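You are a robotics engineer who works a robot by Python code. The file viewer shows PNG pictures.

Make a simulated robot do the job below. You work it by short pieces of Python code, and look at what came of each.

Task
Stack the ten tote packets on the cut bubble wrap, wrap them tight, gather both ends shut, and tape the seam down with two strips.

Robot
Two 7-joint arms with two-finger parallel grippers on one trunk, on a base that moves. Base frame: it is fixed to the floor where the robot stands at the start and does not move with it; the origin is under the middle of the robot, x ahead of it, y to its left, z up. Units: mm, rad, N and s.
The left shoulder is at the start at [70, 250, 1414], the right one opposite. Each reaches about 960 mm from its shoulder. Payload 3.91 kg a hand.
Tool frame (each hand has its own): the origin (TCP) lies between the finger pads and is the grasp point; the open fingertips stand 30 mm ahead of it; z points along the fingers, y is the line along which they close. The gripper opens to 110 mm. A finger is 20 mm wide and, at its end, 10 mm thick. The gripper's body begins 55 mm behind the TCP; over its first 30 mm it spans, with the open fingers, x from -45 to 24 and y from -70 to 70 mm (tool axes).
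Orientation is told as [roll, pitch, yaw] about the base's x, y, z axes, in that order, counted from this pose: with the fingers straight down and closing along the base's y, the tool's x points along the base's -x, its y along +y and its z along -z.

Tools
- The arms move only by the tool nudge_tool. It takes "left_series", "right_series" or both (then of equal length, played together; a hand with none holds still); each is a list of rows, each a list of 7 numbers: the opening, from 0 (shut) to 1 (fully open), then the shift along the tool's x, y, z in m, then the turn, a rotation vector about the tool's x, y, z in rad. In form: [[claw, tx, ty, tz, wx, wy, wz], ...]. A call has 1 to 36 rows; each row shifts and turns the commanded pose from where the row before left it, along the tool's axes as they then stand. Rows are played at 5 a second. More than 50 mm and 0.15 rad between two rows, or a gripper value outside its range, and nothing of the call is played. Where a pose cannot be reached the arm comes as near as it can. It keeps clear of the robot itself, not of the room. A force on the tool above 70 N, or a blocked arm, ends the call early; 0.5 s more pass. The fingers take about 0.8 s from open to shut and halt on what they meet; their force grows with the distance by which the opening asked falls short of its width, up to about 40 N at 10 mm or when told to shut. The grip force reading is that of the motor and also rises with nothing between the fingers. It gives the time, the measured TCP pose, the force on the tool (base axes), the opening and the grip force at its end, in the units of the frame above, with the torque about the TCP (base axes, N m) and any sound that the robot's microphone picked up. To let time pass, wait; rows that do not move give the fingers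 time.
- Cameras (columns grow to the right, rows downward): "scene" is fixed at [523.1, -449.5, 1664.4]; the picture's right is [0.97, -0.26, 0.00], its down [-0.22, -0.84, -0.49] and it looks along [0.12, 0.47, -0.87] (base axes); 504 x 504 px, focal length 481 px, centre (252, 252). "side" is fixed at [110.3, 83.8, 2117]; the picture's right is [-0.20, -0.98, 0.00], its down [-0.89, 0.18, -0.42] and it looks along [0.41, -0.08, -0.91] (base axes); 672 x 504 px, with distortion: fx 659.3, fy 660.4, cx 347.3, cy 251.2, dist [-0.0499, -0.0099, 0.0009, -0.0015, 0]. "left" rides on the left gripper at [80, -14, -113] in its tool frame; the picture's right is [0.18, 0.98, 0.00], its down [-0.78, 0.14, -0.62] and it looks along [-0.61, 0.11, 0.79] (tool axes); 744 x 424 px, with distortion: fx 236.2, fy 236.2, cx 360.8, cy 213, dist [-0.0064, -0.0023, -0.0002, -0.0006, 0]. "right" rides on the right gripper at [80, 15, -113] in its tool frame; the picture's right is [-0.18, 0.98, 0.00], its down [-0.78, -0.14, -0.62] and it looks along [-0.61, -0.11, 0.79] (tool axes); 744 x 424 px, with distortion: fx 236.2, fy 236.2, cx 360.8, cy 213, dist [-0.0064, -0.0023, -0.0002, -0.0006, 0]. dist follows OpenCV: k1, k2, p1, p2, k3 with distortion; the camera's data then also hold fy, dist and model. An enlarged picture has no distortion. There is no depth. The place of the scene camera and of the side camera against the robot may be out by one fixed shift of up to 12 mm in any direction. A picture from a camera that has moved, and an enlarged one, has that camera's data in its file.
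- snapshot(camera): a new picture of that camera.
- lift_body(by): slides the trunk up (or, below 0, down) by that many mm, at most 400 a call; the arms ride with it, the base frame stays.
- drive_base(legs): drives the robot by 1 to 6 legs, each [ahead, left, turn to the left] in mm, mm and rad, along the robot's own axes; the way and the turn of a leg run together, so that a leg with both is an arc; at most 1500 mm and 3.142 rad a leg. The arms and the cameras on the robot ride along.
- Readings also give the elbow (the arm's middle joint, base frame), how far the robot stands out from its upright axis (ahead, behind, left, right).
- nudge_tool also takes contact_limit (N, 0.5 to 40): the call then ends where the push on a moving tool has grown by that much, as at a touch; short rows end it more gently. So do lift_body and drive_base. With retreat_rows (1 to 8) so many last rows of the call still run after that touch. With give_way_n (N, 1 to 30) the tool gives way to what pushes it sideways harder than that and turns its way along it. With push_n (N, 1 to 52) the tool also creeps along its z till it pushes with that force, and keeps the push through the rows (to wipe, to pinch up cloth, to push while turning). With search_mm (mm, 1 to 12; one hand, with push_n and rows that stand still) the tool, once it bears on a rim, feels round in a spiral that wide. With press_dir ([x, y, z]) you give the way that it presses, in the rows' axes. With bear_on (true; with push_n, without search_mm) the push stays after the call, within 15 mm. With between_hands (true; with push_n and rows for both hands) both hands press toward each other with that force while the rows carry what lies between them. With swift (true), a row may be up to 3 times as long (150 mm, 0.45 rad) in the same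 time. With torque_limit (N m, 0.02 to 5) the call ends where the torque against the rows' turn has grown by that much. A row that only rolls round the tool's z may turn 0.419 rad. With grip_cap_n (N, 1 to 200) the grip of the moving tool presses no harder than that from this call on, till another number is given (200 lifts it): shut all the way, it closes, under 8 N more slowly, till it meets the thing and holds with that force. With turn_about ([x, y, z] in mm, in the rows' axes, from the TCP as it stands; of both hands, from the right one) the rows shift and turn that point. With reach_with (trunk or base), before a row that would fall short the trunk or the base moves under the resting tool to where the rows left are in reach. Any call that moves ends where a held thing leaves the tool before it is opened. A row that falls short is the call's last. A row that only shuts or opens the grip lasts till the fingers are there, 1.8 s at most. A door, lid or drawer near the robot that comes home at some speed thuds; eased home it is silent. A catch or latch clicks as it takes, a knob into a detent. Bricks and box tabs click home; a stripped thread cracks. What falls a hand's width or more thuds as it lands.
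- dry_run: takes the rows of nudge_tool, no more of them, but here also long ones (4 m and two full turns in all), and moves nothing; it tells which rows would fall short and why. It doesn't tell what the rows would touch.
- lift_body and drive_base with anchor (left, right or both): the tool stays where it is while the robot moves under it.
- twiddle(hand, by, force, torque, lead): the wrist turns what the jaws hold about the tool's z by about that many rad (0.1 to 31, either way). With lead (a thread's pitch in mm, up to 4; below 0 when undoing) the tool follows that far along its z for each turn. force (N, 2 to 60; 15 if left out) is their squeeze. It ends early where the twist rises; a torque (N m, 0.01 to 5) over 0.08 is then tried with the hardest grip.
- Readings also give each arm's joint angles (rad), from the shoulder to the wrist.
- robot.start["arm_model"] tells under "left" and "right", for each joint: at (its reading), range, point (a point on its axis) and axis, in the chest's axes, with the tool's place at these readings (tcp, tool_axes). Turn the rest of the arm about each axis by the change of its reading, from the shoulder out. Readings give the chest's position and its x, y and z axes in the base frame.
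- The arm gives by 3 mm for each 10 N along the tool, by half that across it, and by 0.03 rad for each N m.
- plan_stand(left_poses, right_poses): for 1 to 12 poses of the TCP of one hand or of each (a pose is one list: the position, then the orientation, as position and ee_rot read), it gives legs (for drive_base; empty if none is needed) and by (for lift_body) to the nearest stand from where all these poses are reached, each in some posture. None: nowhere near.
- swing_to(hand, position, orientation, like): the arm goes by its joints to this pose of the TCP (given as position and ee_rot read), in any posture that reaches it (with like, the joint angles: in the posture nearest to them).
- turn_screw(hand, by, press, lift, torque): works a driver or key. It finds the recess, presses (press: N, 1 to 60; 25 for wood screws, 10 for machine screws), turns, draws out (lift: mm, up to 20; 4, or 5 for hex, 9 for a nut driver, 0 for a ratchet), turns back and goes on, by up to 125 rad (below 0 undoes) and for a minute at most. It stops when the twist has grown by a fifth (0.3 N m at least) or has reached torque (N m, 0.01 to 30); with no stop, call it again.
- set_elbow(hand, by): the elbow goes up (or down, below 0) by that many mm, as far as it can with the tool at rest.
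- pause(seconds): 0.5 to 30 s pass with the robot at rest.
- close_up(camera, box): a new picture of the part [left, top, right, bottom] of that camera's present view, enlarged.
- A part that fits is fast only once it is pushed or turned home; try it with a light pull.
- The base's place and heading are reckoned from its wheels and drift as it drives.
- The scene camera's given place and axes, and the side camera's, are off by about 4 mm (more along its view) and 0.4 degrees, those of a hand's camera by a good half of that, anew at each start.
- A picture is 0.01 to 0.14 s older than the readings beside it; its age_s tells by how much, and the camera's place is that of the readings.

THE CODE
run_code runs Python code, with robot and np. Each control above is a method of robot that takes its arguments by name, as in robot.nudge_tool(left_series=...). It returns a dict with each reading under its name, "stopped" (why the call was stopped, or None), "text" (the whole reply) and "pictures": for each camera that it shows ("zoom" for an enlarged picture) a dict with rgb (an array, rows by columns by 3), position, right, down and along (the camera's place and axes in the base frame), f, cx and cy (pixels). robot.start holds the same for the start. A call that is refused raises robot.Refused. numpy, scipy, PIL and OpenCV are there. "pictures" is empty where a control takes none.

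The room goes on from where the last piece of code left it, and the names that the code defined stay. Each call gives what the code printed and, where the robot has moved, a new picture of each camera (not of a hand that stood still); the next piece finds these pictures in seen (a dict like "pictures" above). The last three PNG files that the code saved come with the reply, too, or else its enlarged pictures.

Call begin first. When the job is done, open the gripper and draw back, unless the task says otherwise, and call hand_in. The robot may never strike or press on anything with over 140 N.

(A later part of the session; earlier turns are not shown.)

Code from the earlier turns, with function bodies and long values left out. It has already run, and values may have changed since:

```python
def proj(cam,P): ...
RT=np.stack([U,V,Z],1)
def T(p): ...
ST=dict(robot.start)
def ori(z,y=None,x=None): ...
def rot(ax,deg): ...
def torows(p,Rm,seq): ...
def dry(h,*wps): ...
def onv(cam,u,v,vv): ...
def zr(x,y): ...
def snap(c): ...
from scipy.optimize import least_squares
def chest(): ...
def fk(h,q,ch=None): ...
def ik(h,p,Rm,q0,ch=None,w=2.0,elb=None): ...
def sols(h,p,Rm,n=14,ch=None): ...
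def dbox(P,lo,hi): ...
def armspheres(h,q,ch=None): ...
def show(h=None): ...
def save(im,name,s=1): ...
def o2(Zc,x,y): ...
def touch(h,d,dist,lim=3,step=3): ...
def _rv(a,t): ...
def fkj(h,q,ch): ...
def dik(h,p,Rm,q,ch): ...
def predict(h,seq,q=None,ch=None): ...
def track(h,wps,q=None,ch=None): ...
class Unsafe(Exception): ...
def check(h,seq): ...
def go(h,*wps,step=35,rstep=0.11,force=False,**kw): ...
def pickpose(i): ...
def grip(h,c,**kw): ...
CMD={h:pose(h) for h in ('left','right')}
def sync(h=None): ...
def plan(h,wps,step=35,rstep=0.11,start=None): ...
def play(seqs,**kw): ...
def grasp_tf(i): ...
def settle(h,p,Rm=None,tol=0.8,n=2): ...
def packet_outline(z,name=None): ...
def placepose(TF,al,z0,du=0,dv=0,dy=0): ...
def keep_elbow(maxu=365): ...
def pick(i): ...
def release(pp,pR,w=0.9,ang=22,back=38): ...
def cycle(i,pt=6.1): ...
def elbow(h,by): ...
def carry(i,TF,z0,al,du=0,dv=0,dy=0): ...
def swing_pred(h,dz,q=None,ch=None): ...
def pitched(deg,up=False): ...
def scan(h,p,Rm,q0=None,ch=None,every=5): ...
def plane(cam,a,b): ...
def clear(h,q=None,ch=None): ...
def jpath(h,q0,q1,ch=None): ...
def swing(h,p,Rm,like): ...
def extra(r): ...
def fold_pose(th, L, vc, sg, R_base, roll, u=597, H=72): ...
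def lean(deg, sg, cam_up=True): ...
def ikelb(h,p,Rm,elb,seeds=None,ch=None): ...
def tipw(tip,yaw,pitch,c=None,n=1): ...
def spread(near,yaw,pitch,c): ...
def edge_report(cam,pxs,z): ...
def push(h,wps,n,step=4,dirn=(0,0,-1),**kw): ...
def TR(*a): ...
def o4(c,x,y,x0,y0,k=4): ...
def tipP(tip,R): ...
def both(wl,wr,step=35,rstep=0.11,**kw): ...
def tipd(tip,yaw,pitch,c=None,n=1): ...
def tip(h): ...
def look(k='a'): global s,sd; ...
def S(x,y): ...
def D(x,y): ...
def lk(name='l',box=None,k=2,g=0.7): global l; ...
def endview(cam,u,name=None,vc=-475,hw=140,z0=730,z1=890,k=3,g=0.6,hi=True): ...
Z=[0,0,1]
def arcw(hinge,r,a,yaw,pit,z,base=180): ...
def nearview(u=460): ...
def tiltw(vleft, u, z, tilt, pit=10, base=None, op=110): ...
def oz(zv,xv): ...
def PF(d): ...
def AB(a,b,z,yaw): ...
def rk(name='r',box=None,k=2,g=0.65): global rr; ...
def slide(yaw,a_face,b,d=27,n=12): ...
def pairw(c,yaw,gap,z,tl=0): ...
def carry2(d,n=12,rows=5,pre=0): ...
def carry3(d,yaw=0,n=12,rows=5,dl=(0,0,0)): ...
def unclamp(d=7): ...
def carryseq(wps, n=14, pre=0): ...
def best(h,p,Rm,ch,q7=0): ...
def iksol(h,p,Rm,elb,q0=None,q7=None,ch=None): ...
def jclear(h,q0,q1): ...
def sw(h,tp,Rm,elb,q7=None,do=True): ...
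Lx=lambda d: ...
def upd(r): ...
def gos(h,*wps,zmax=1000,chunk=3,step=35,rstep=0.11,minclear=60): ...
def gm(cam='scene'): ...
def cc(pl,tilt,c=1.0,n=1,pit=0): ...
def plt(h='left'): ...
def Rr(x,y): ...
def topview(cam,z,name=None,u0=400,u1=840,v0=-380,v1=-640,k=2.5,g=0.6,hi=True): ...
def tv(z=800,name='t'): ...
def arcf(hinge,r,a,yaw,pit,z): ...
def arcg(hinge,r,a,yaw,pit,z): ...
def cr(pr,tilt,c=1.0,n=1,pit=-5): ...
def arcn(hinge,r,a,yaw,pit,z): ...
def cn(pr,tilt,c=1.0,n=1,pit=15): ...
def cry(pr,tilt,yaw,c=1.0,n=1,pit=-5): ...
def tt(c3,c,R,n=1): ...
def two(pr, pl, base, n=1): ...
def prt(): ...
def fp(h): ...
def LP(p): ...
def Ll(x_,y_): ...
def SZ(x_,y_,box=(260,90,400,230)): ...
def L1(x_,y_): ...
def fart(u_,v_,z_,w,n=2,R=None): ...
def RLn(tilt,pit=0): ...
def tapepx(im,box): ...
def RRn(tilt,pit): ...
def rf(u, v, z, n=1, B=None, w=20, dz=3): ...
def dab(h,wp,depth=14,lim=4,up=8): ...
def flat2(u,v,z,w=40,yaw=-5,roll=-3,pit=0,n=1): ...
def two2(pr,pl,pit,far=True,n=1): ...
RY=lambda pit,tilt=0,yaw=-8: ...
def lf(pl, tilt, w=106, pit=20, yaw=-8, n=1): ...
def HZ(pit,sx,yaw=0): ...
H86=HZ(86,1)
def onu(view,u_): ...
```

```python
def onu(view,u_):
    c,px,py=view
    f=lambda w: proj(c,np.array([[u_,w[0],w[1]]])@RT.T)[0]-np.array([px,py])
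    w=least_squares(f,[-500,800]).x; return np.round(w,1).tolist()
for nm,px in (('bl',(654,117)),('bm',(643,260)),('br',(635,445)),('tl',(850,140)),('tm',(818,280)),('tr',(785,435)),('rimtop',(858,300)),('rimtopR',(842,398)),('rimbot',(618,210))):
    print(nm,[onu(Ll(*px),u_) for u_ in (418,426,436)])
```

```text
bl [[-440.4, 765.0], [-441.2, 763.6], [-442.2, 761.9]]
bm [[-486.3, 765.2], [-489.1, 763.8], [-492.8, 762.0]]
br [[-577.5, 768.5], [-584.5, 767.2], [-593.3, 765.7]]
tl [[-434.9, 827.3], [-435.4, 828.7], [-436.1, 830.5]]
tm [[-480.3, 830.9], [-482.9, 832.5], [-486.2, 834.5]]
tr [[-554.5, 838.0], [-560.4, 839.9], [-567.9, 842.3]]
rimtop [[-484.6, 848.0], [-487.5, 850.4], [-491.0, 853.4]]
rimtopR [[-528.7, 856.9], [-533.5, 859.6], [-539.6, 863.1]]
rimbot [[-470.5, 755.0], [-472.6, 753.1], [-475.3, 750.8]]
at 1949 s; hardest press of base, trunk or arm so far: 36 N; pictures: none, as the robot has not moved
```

```python
H87=HZ(87,1)
go('left',tt([410,-508,798.5],0.39,H87,3),step=12)
print(fp('left'),tip('left'))
for u_ in (424,438,452):
    r=go('left',tt([u_,-508,798.5],0.39,H87),step=4,contact_limit=12); print(tip('left'),T(ST['left_force']))
    if r['stopped']: break
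lk(); tv(840)
```

```text
(array([ 410.7, -508.2,  777.2]), array([ 413.1, -508.1,  820.1])) [ 411.9 -508.1  798.7]
[ 424.1 -509.   799.9] [-0.2  0.2 -1.4]
[ 438.4 -507.6  798.4] [-0.4 -0.7  0.3]
[ 452.  -507.7  798.5] [-0.4  0.1 -0.4]
at 1954 s; hardest press of base, trunk or arm so far: 36 N; pictures: scene, left, side, l.png, t.png
```

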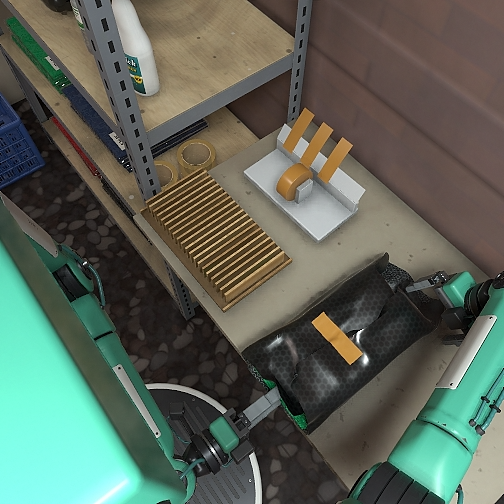

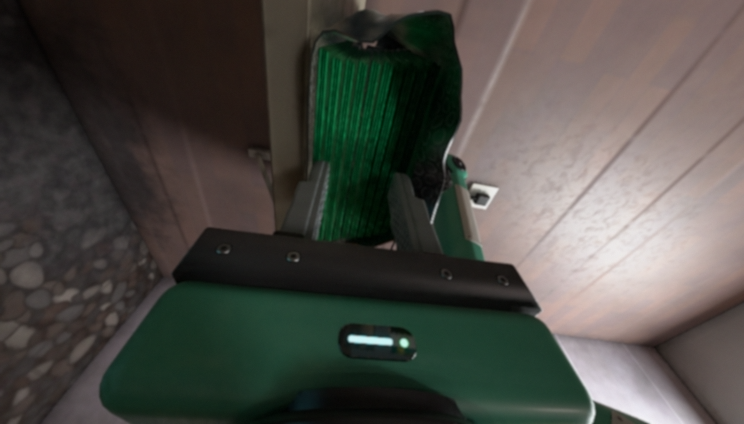

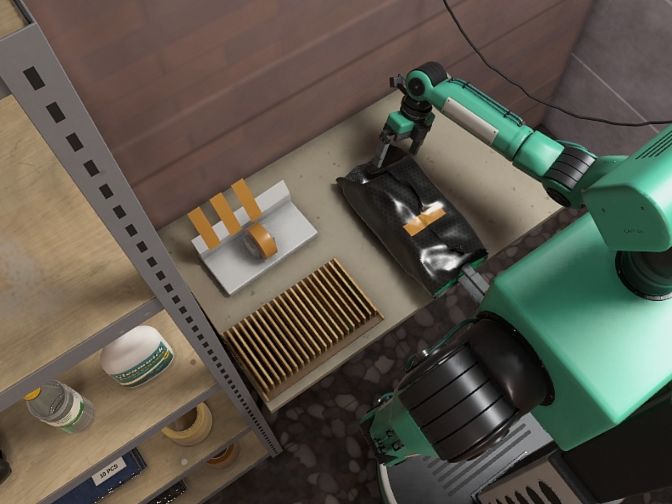

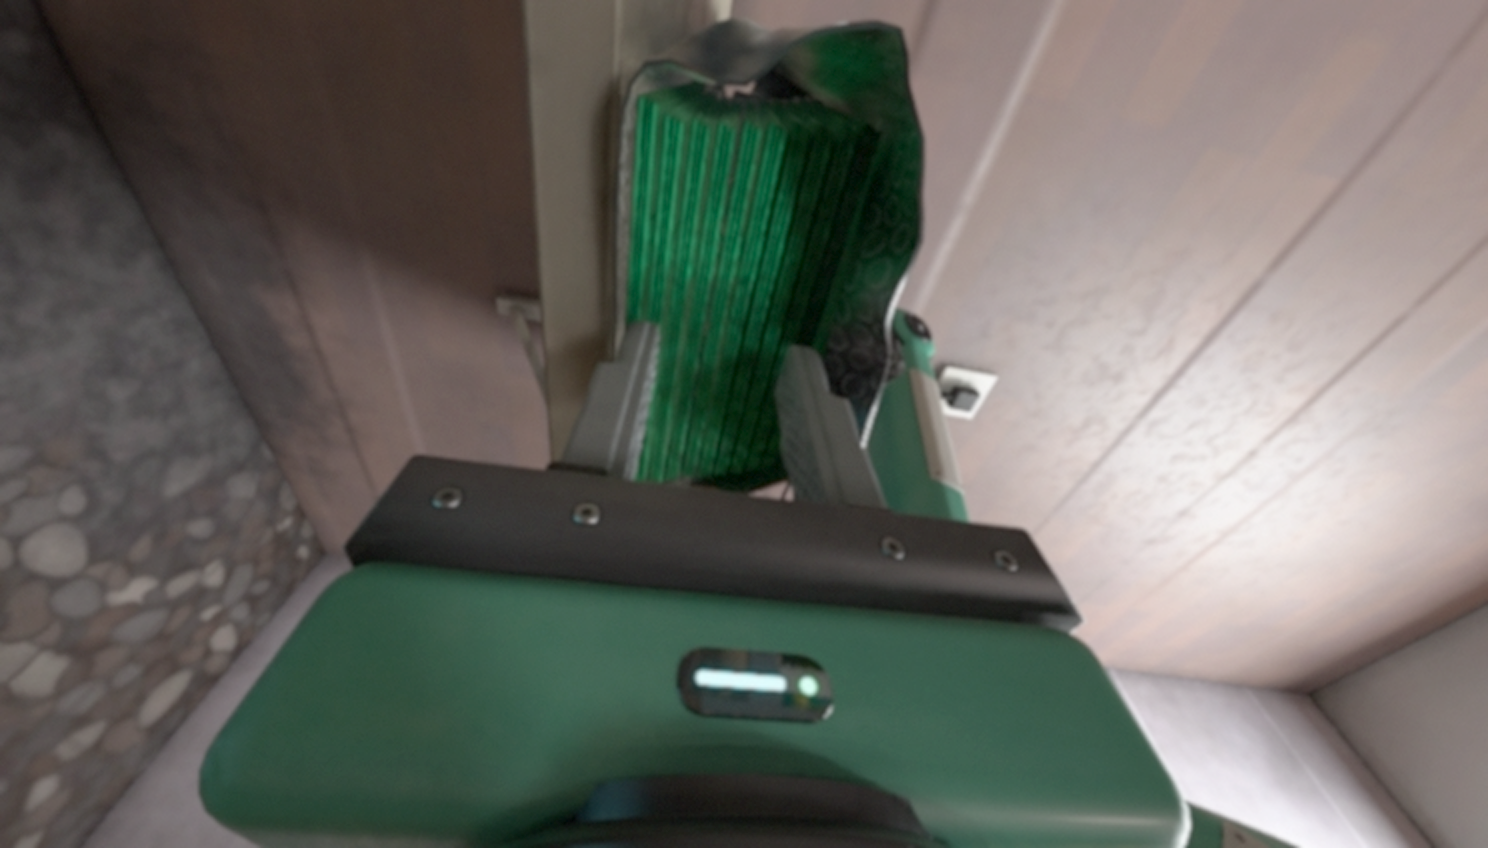

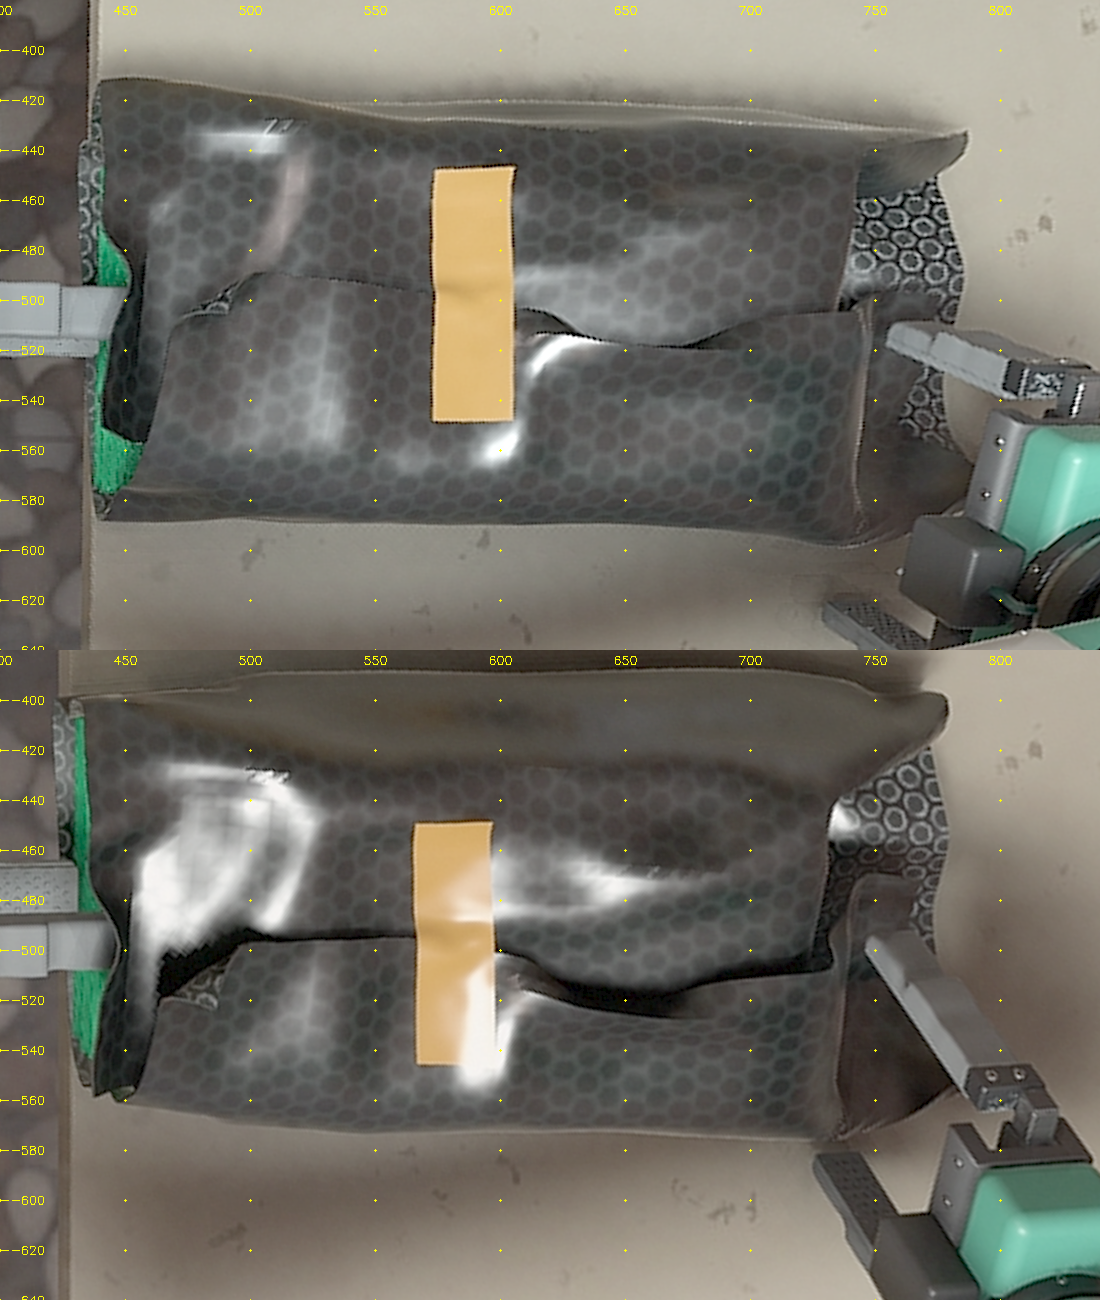

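```python
p,Rm=CMD['right']
gos('right',(p+np.array([0,-8,85]),),tt([783,-510,860],0.55,PF(-3),4),zmax=1010)
go('right',tt([783,-510,785],0.55,PF(-3)),step=15)
go('right',tt([783,-510,758],0.55,PF(-3)),step=3,contact_limit=7)
show('right'); print(fp('right'))
rk(); tv(800)
```

```text
MSG ["stopped in row 9 (right hand): the force on the tool changed by as much as was asked; the commanded pose now lies on the row's line, as far along as the tool got"]
right p [ 784.9 -508.8  796.3] z [-0.05, -0.0, -1.0] y [-0.0, -1.0, 0.0] w 60.1 g 0.3 F [0.3 0.1 2.7] elb [ 471.2 -684.4 1042.5] q [0.73, 0.05, -0.76, 0.89, 0.53, -1.5, -2.62] {'table': 86, 'wall': 44}
(array([ 783.3, -538.9,  766.5]), array([ 783.4, -478.8,  766.2]))
at 1962 s; hardest press of base, trunk or arm so far: 36 N; pictures: scene, right, side, r.png, t.png
```

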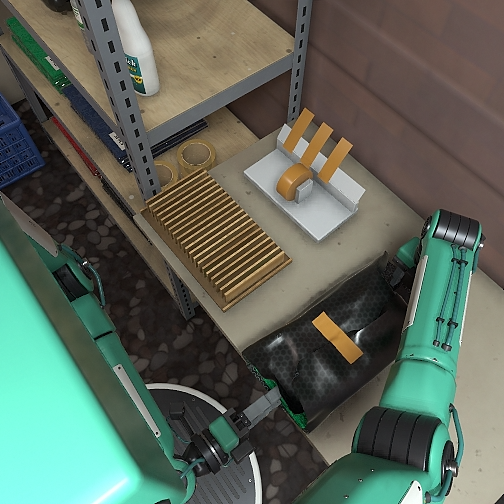

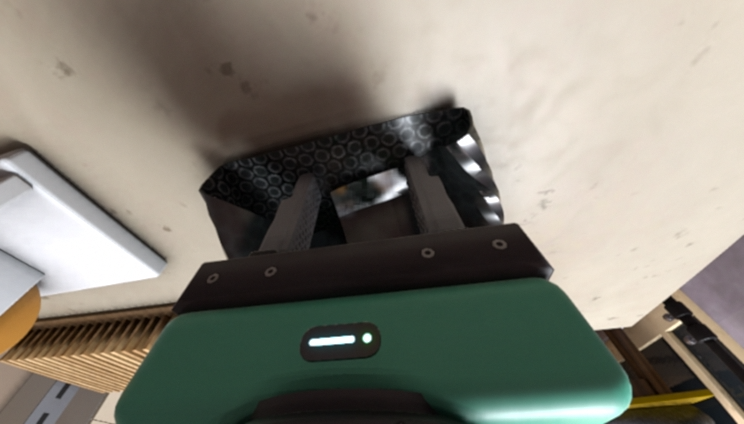

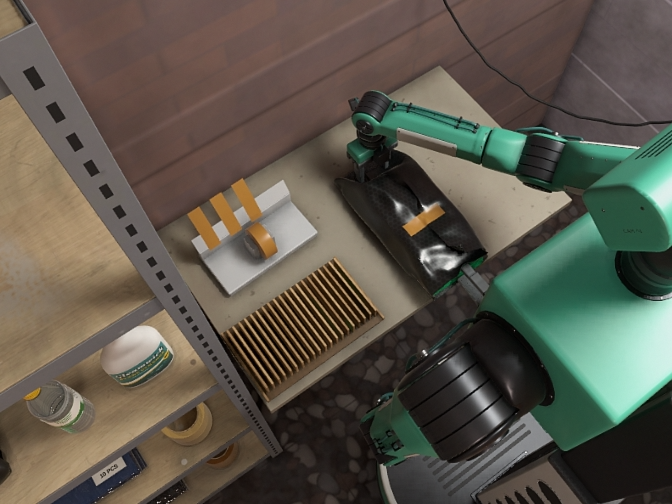

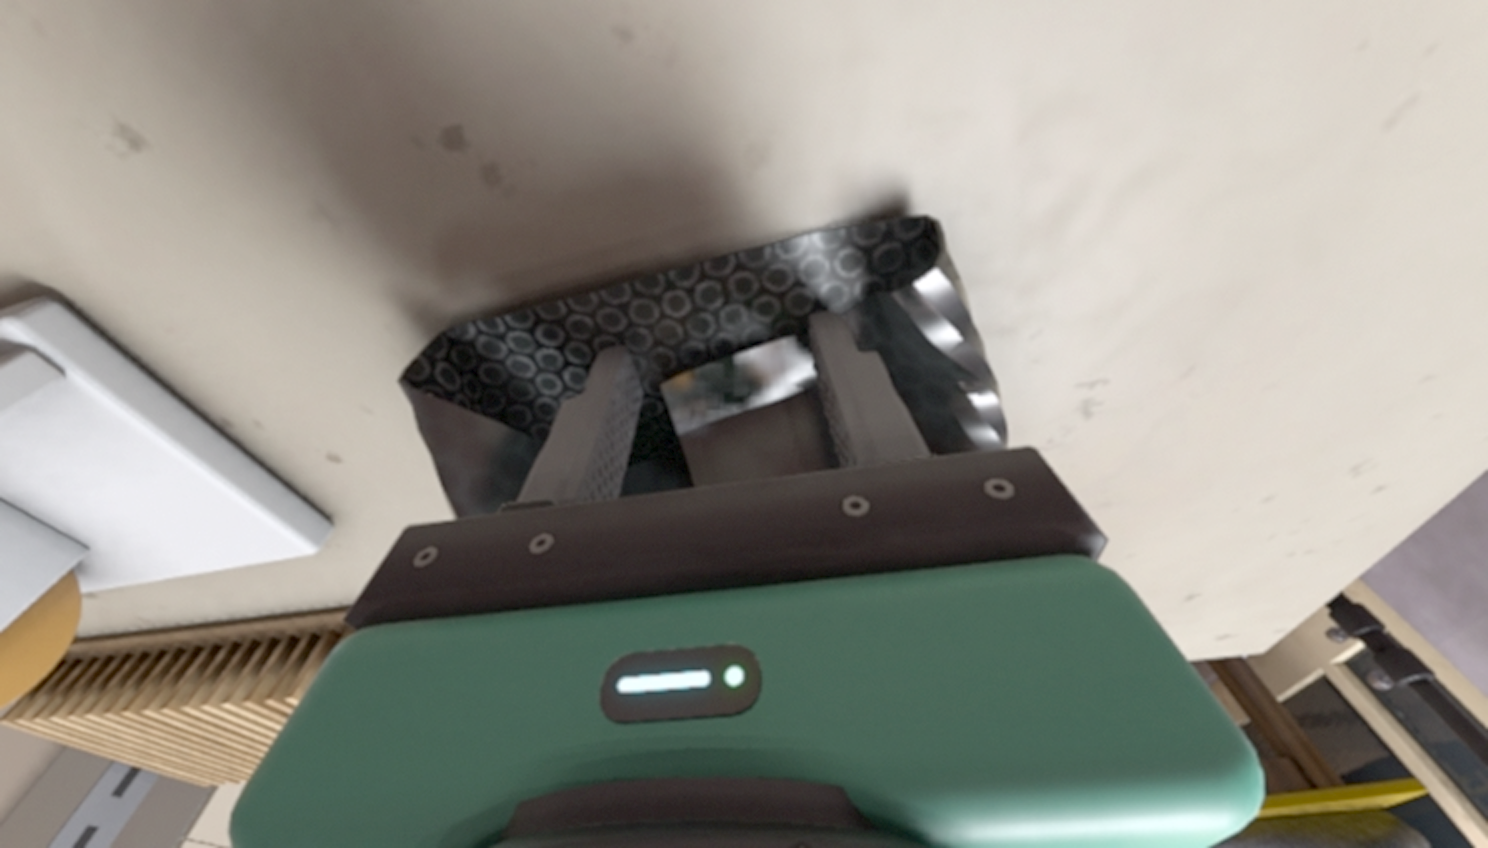

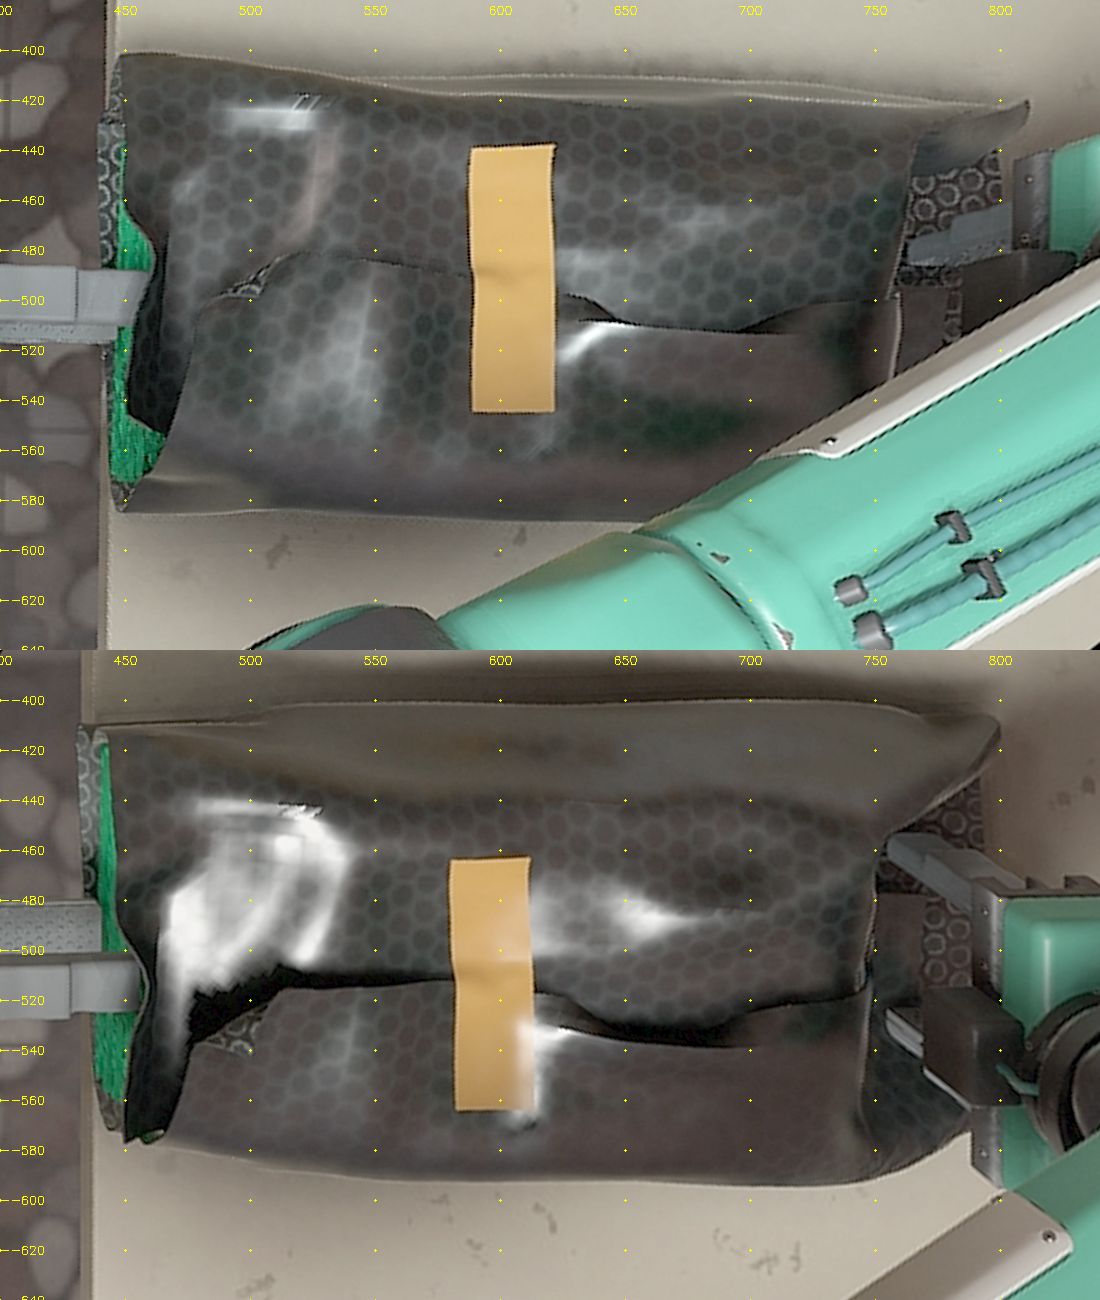

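```python
go('right',two([783,-539,765.3],[783,-479,762.0],PF(-3),2),step=5)
print(fp('right'),T(ST['right_force']))
for u_ in (464,476):
    r=go('left',tt([u_,-507,799.5],0.39,H87),step=4,contact_limit=10); print(tip('left'),T(ST['left_force']),T(ST['right_force']))
    if r['stopped']: break
lk(); rk(); tv(800)
```

```text
(array([ 782.7, -539.1,  766.7]), array([ 782.7, -479. ,  764. ])) [ 0.8 -0.9  5.2]
[ 463.5 -505.1  800. ] [-1.1  0.   2.2] [-0.5 -0.4  6.1]
[ 474.8 -507.3  799.1] [-2.9 -0.3  3.7] [1.1 0.4 5.2]
at 1965 s; hardest press of base, trunk or arm so far: 36 N; pictures: scene, left, side, l.png, r.png, t.png
```

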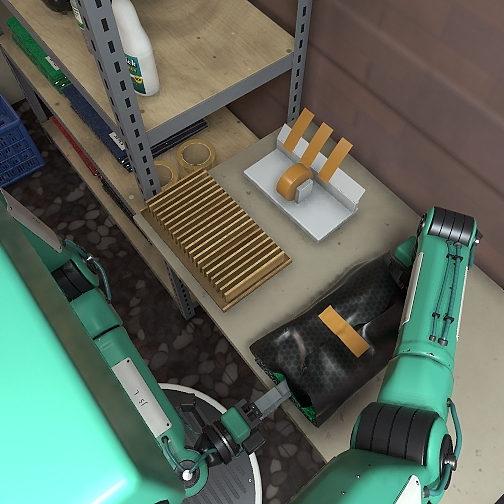

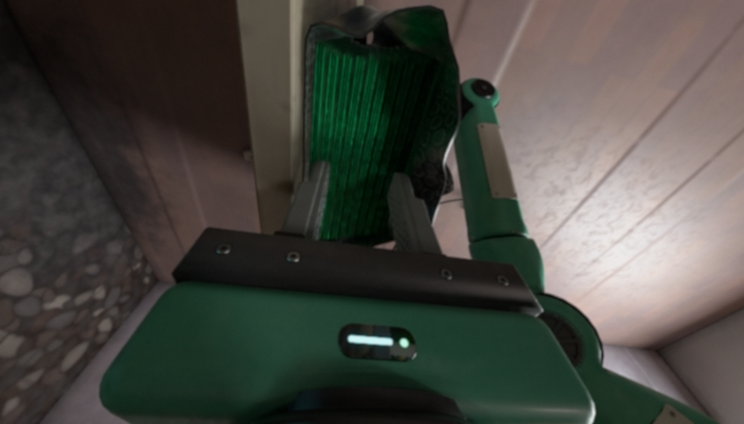

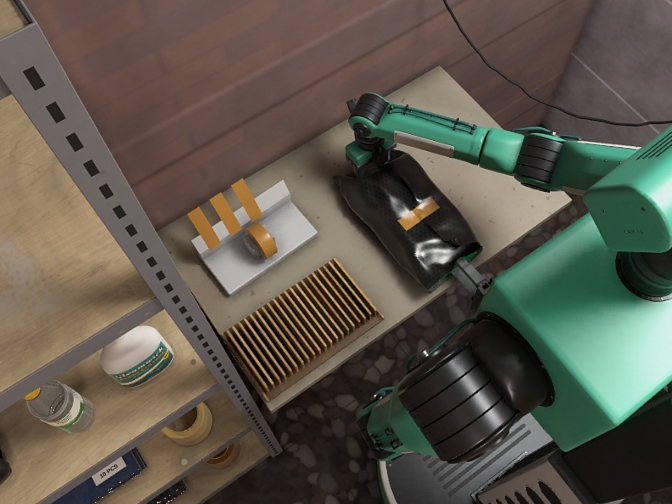

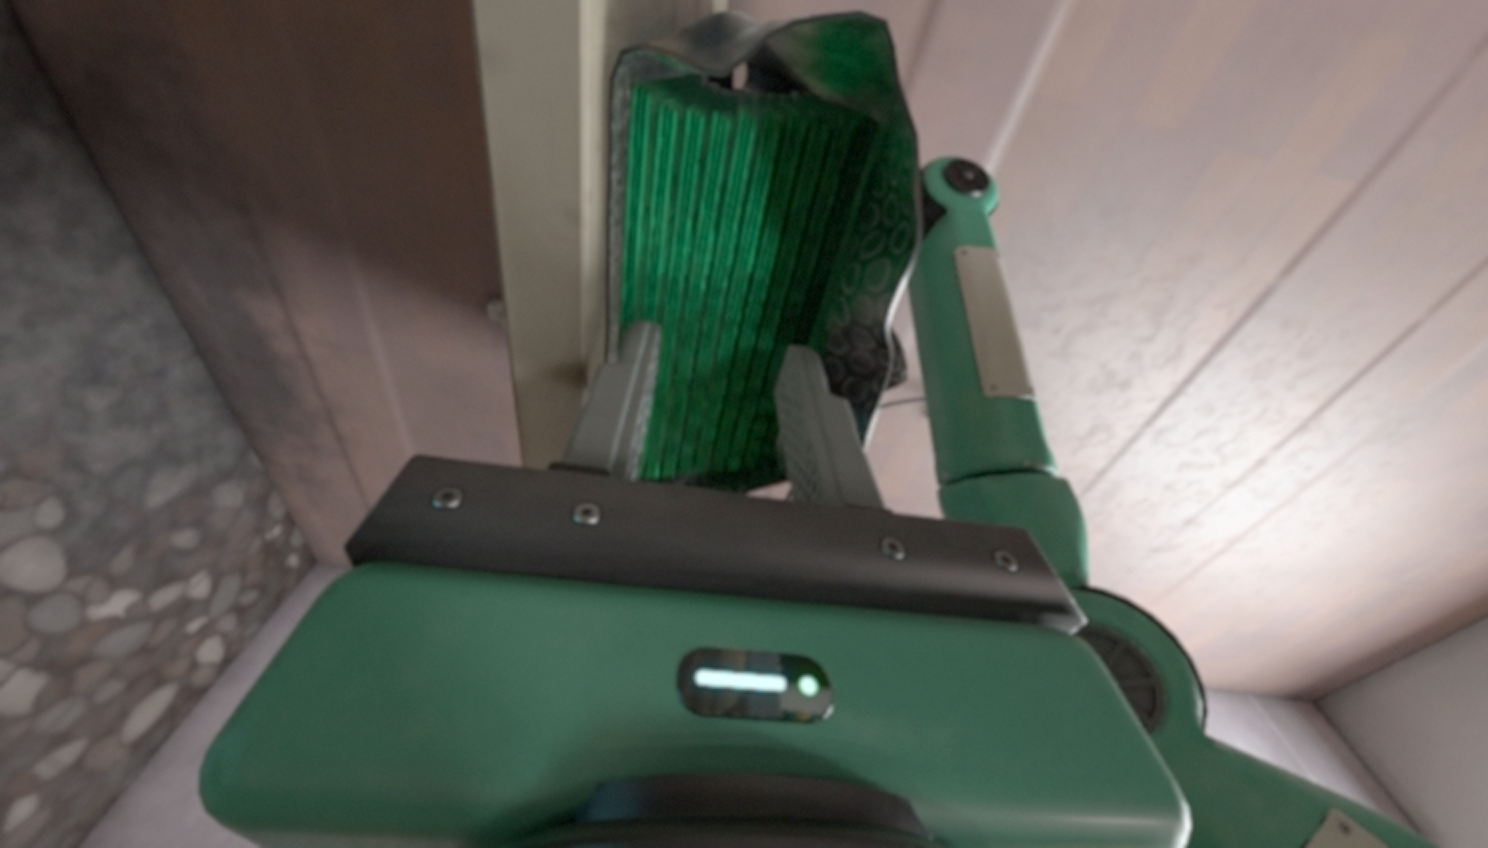

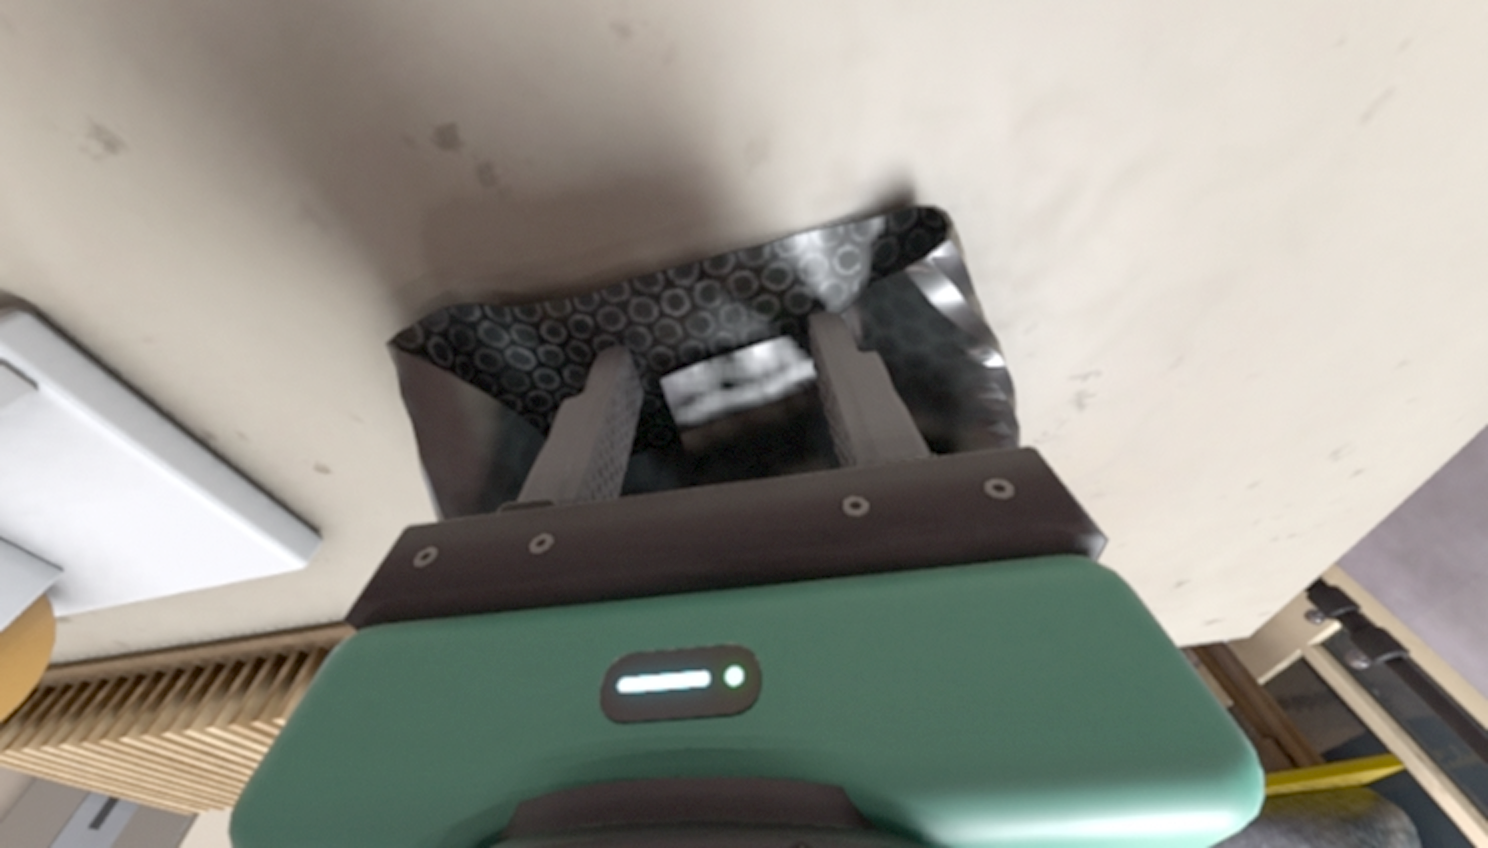

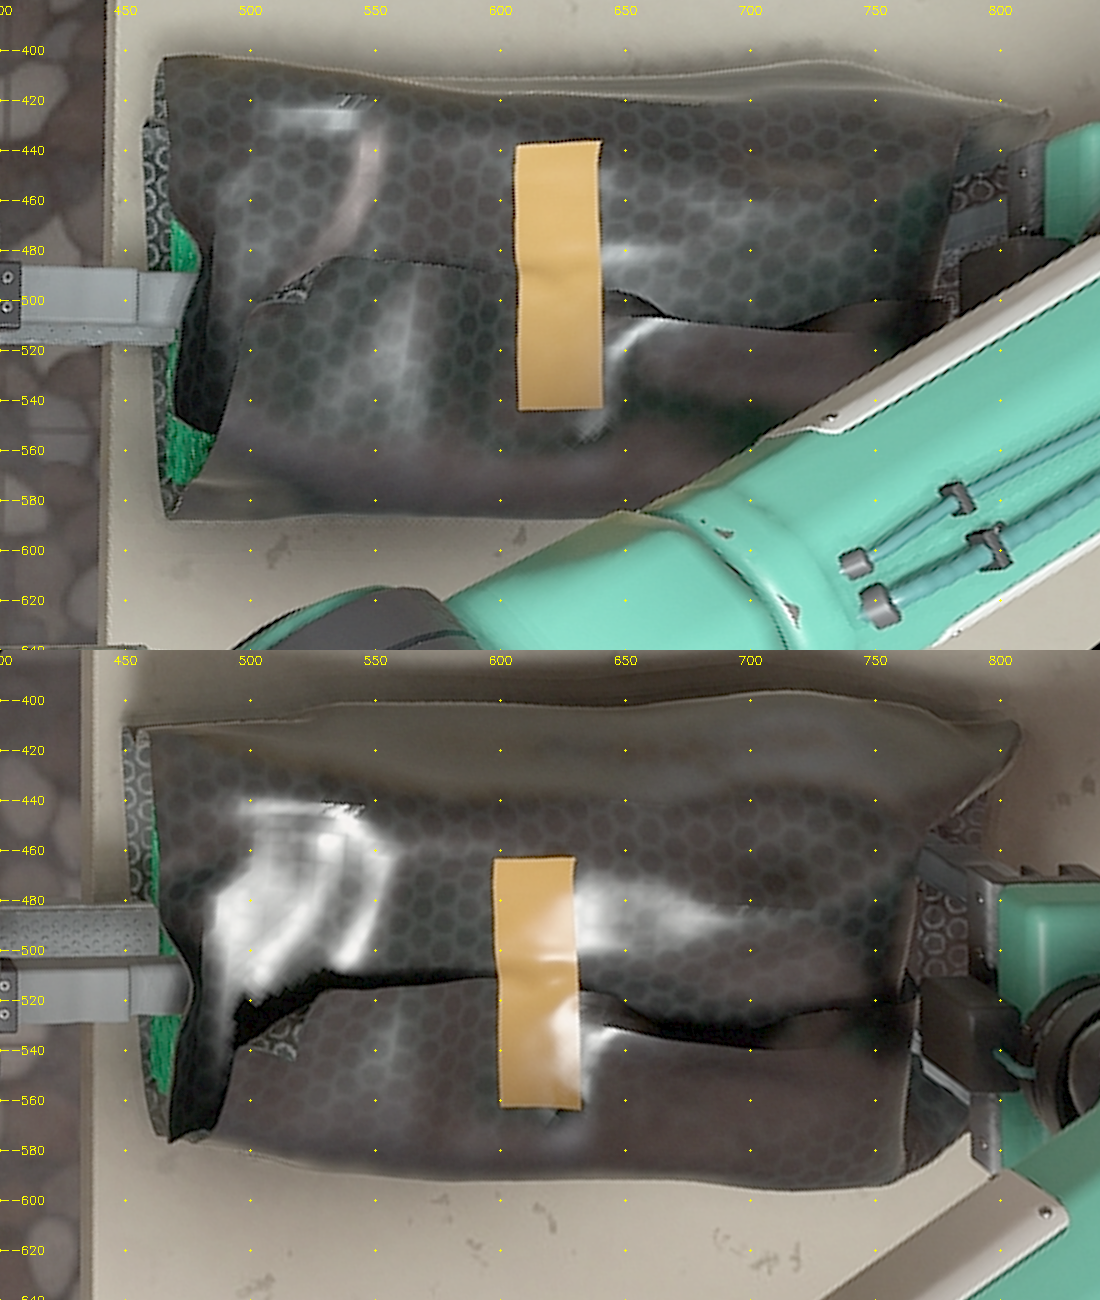

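```python
H85=HZ(85,1)
go('left',tt([475,-507,801.5],0.36,H85,2),step=4); print(tip('left'),T(ST['left_force']))
for u_ in (485,495):
    r=go('left',tt([u_,-507,802.5],0.36,H85),step=4,contact_limit=8); print(tip('left'),T(ST['left_force']),T(ST['right_force']))
    if r['stopped']: break
lk(); rk(); tv(800)
```

```text
[ 473.1 -507.4  801.9] [-0.4 -0.  -0.4]
[ 485.2 -506.7  803.3] [ 0.2 -0.2 -0.2] [ 1.1 -0.   5.5]
[ 495.6 -506.   800.9] [-0.7  0.3  1. ] [ 0.5 -0.1  5.5]
at 1969 s; hardest press of base, trunk or arm so far: 36 N; pictures: scene, left, side, l.png, r.png, t.png
```

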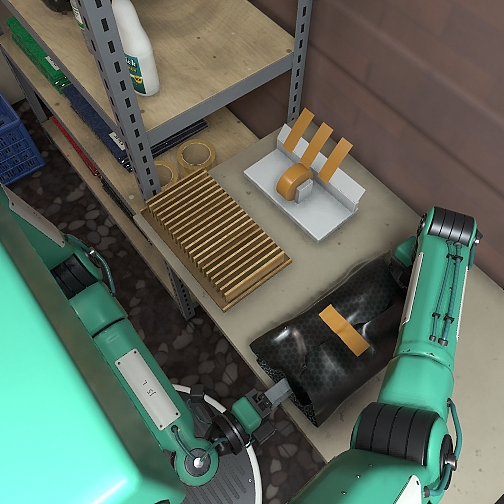

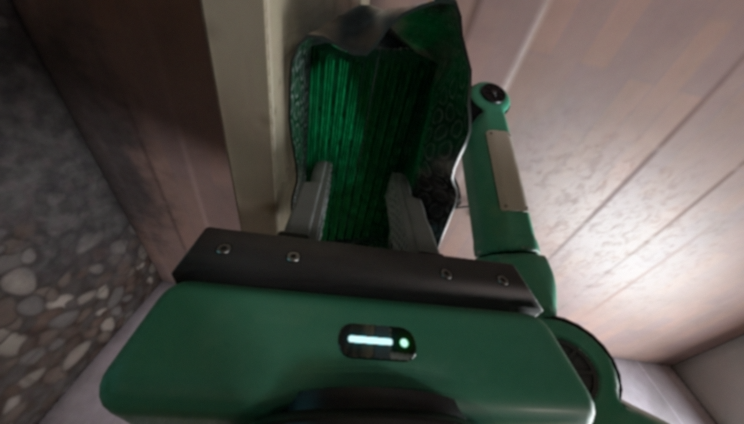

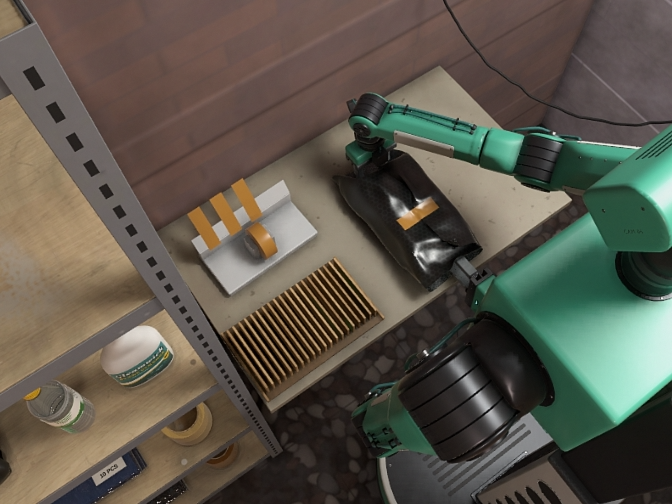

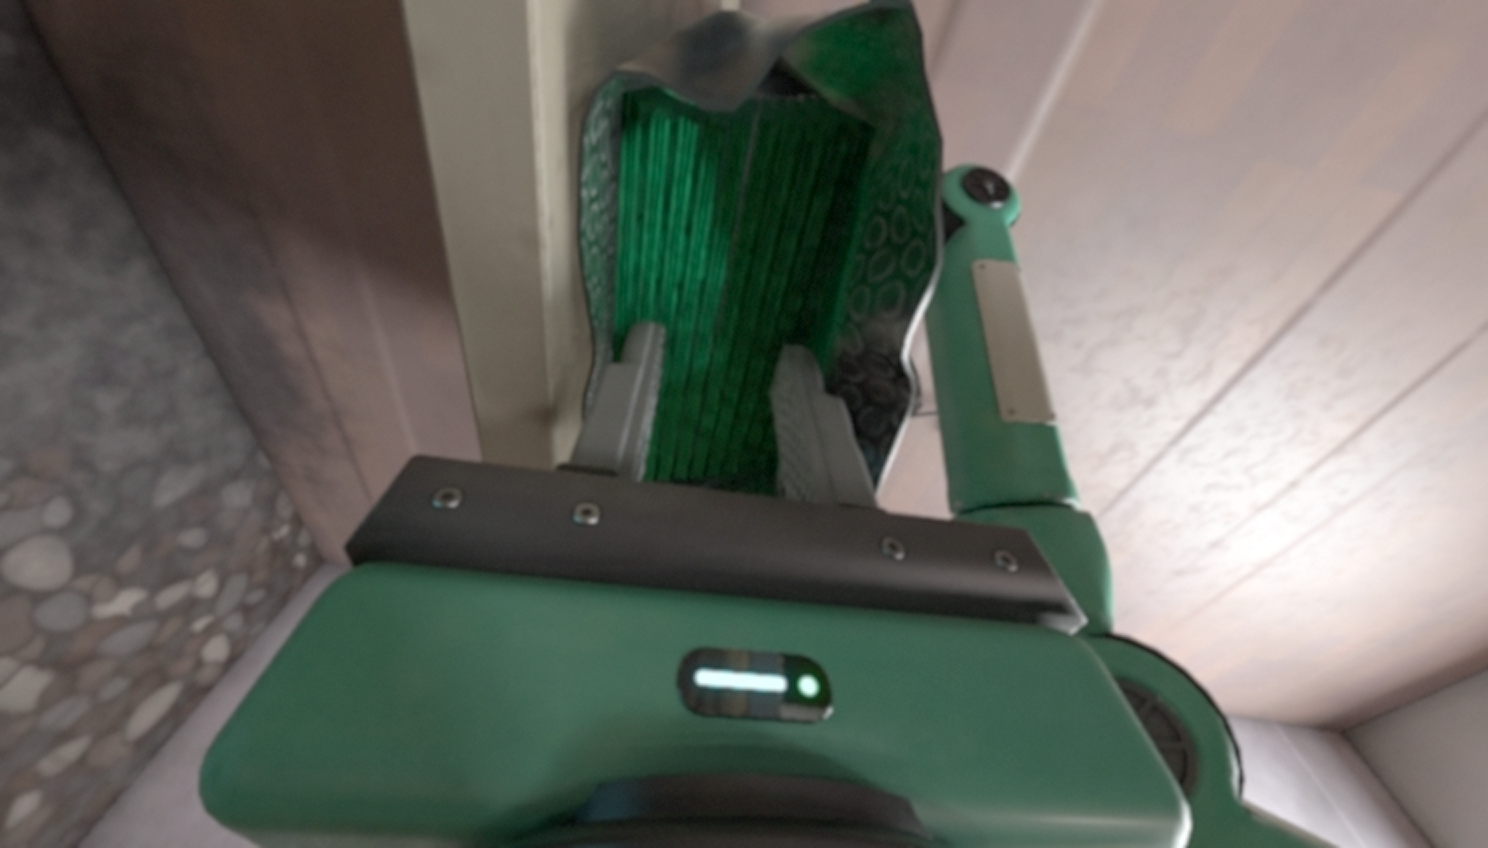

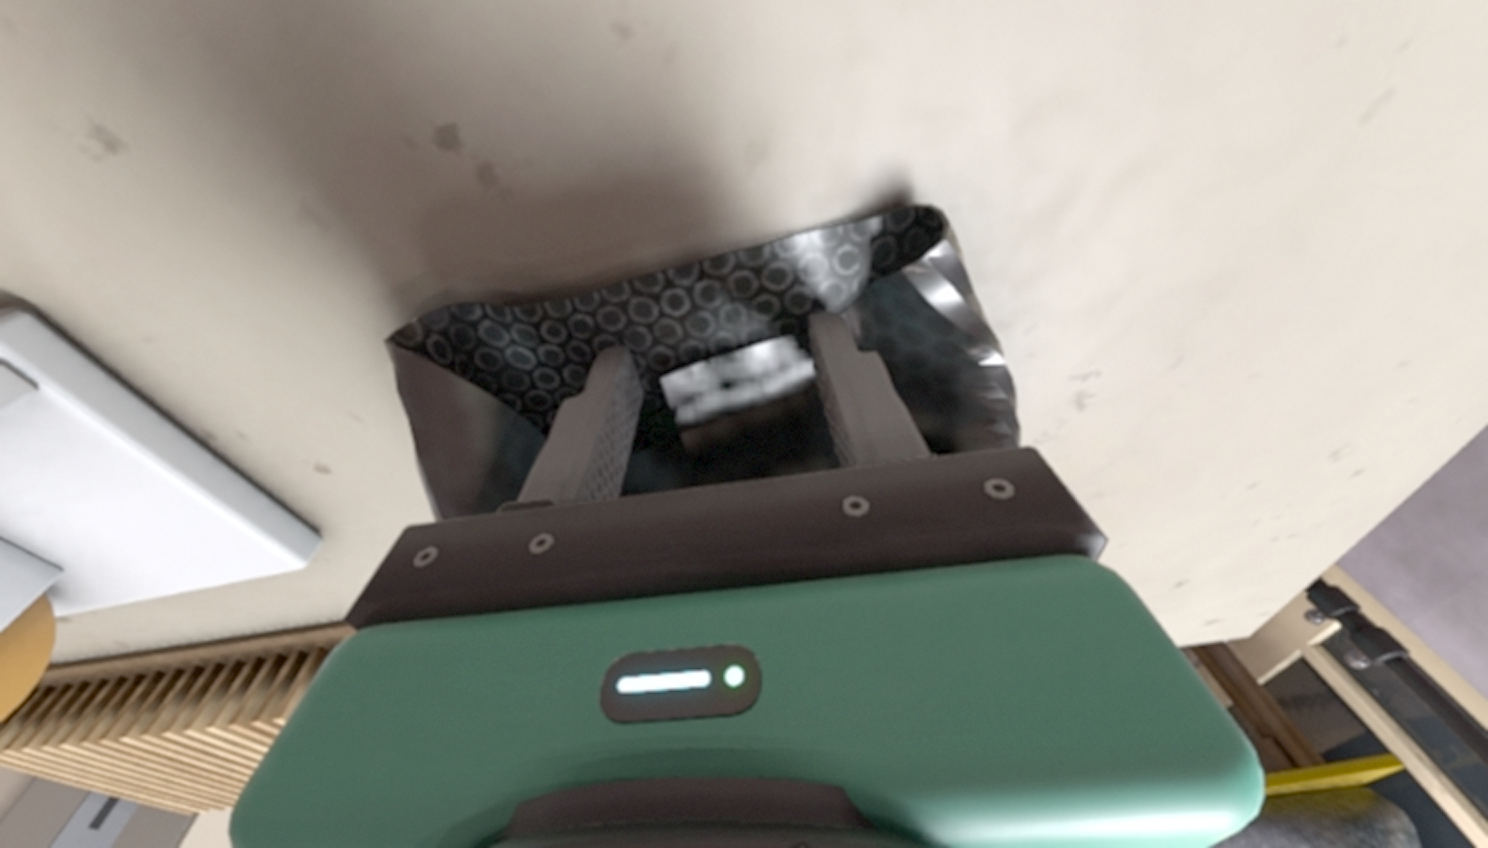

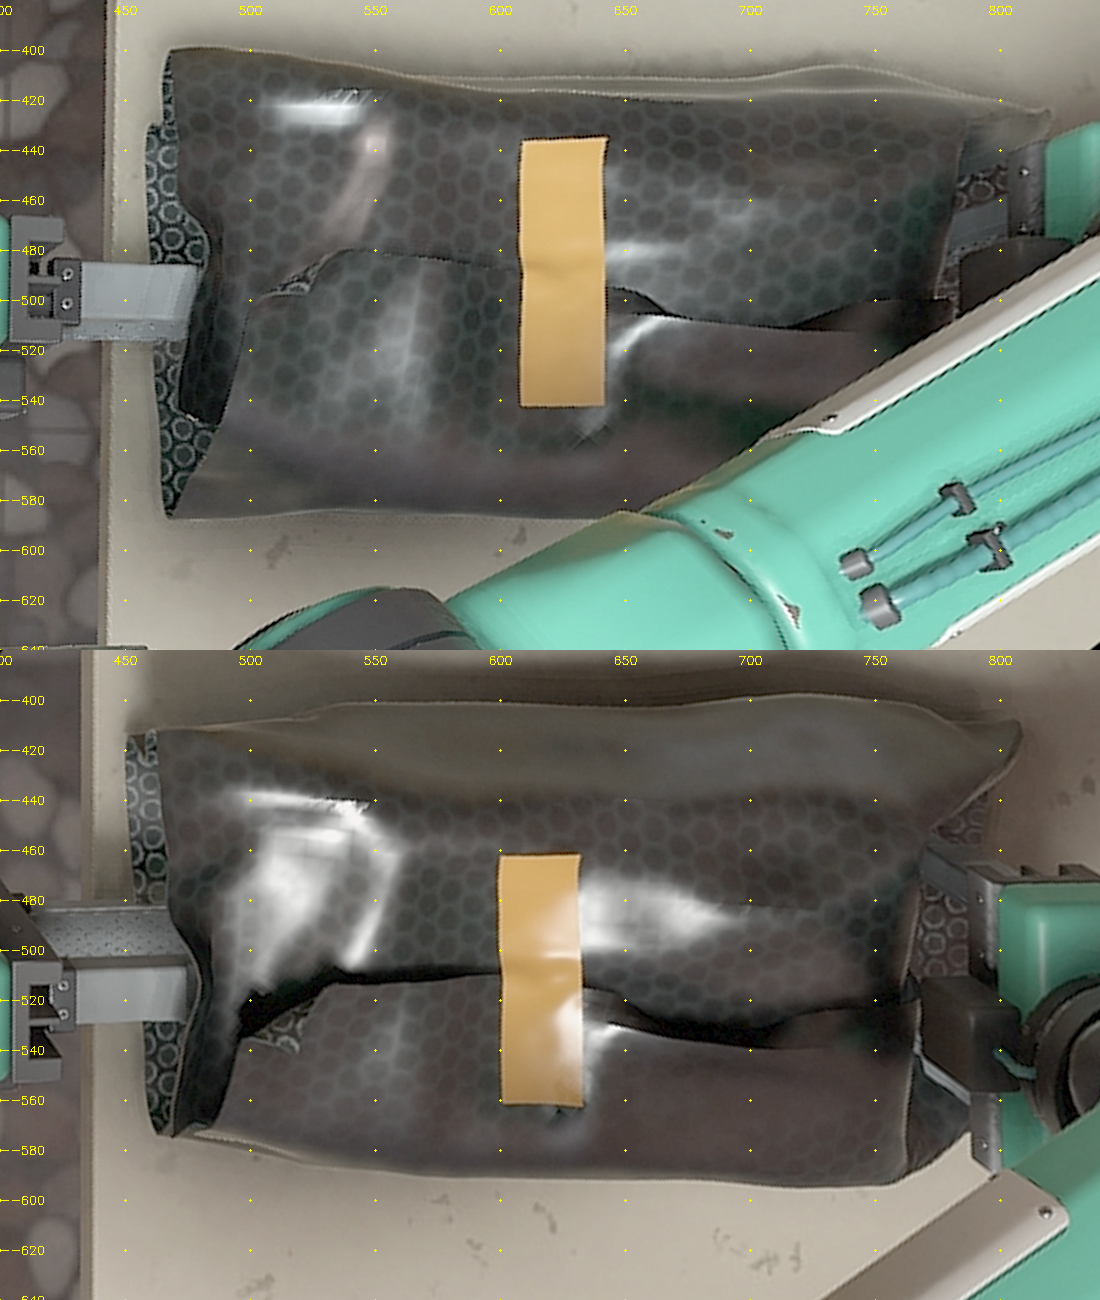

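```python
H84=HZ(84,1)
both([tt([496,-507,803],0.33,H84,2)],[two([783,-539,766.5],[783,-479,763.3],PF(-3),2)],step=4)
both([tt([502,-507,803],0.33,H84,6)],[two([766,-539,766.5],[766,-479,763.3],PF(-3),6)],step=4)
print(tip('left'),T(ST['left_force']),fp('right'),T(ST['right_force']))
both([tt([506,-507,803],0.33,H84,5)],[two([752,-539,766.5],[752,-479,763.3],PF(-3),5)],step=4)
print(tip('left'),T(ST['left_force']),fp('right'),T(ST['right_force']))
lk(); rk(); tv(840)
```

```text
[ 502.2 -505.2  802.3] [-0.9 -0.1  0.3] (array([ 765.5, -540.4,  767.3]), array([ 765.5, -480.3,  764.6])) [ 0.6 -0.2  1.3]
[ 504.3 -507.1  804. ] [-1.2 -0.2  0.3] (array([ 751.9, -540.8,  766.7]), array([ 751.8, -480.8,  764. ])) [ 1.3 -0.8  2.2]
at 1974 s; hardest press of base, trunk or arm so far: 36 N; pictures: scene, right, left, side, l.png, r.png, t.png
```

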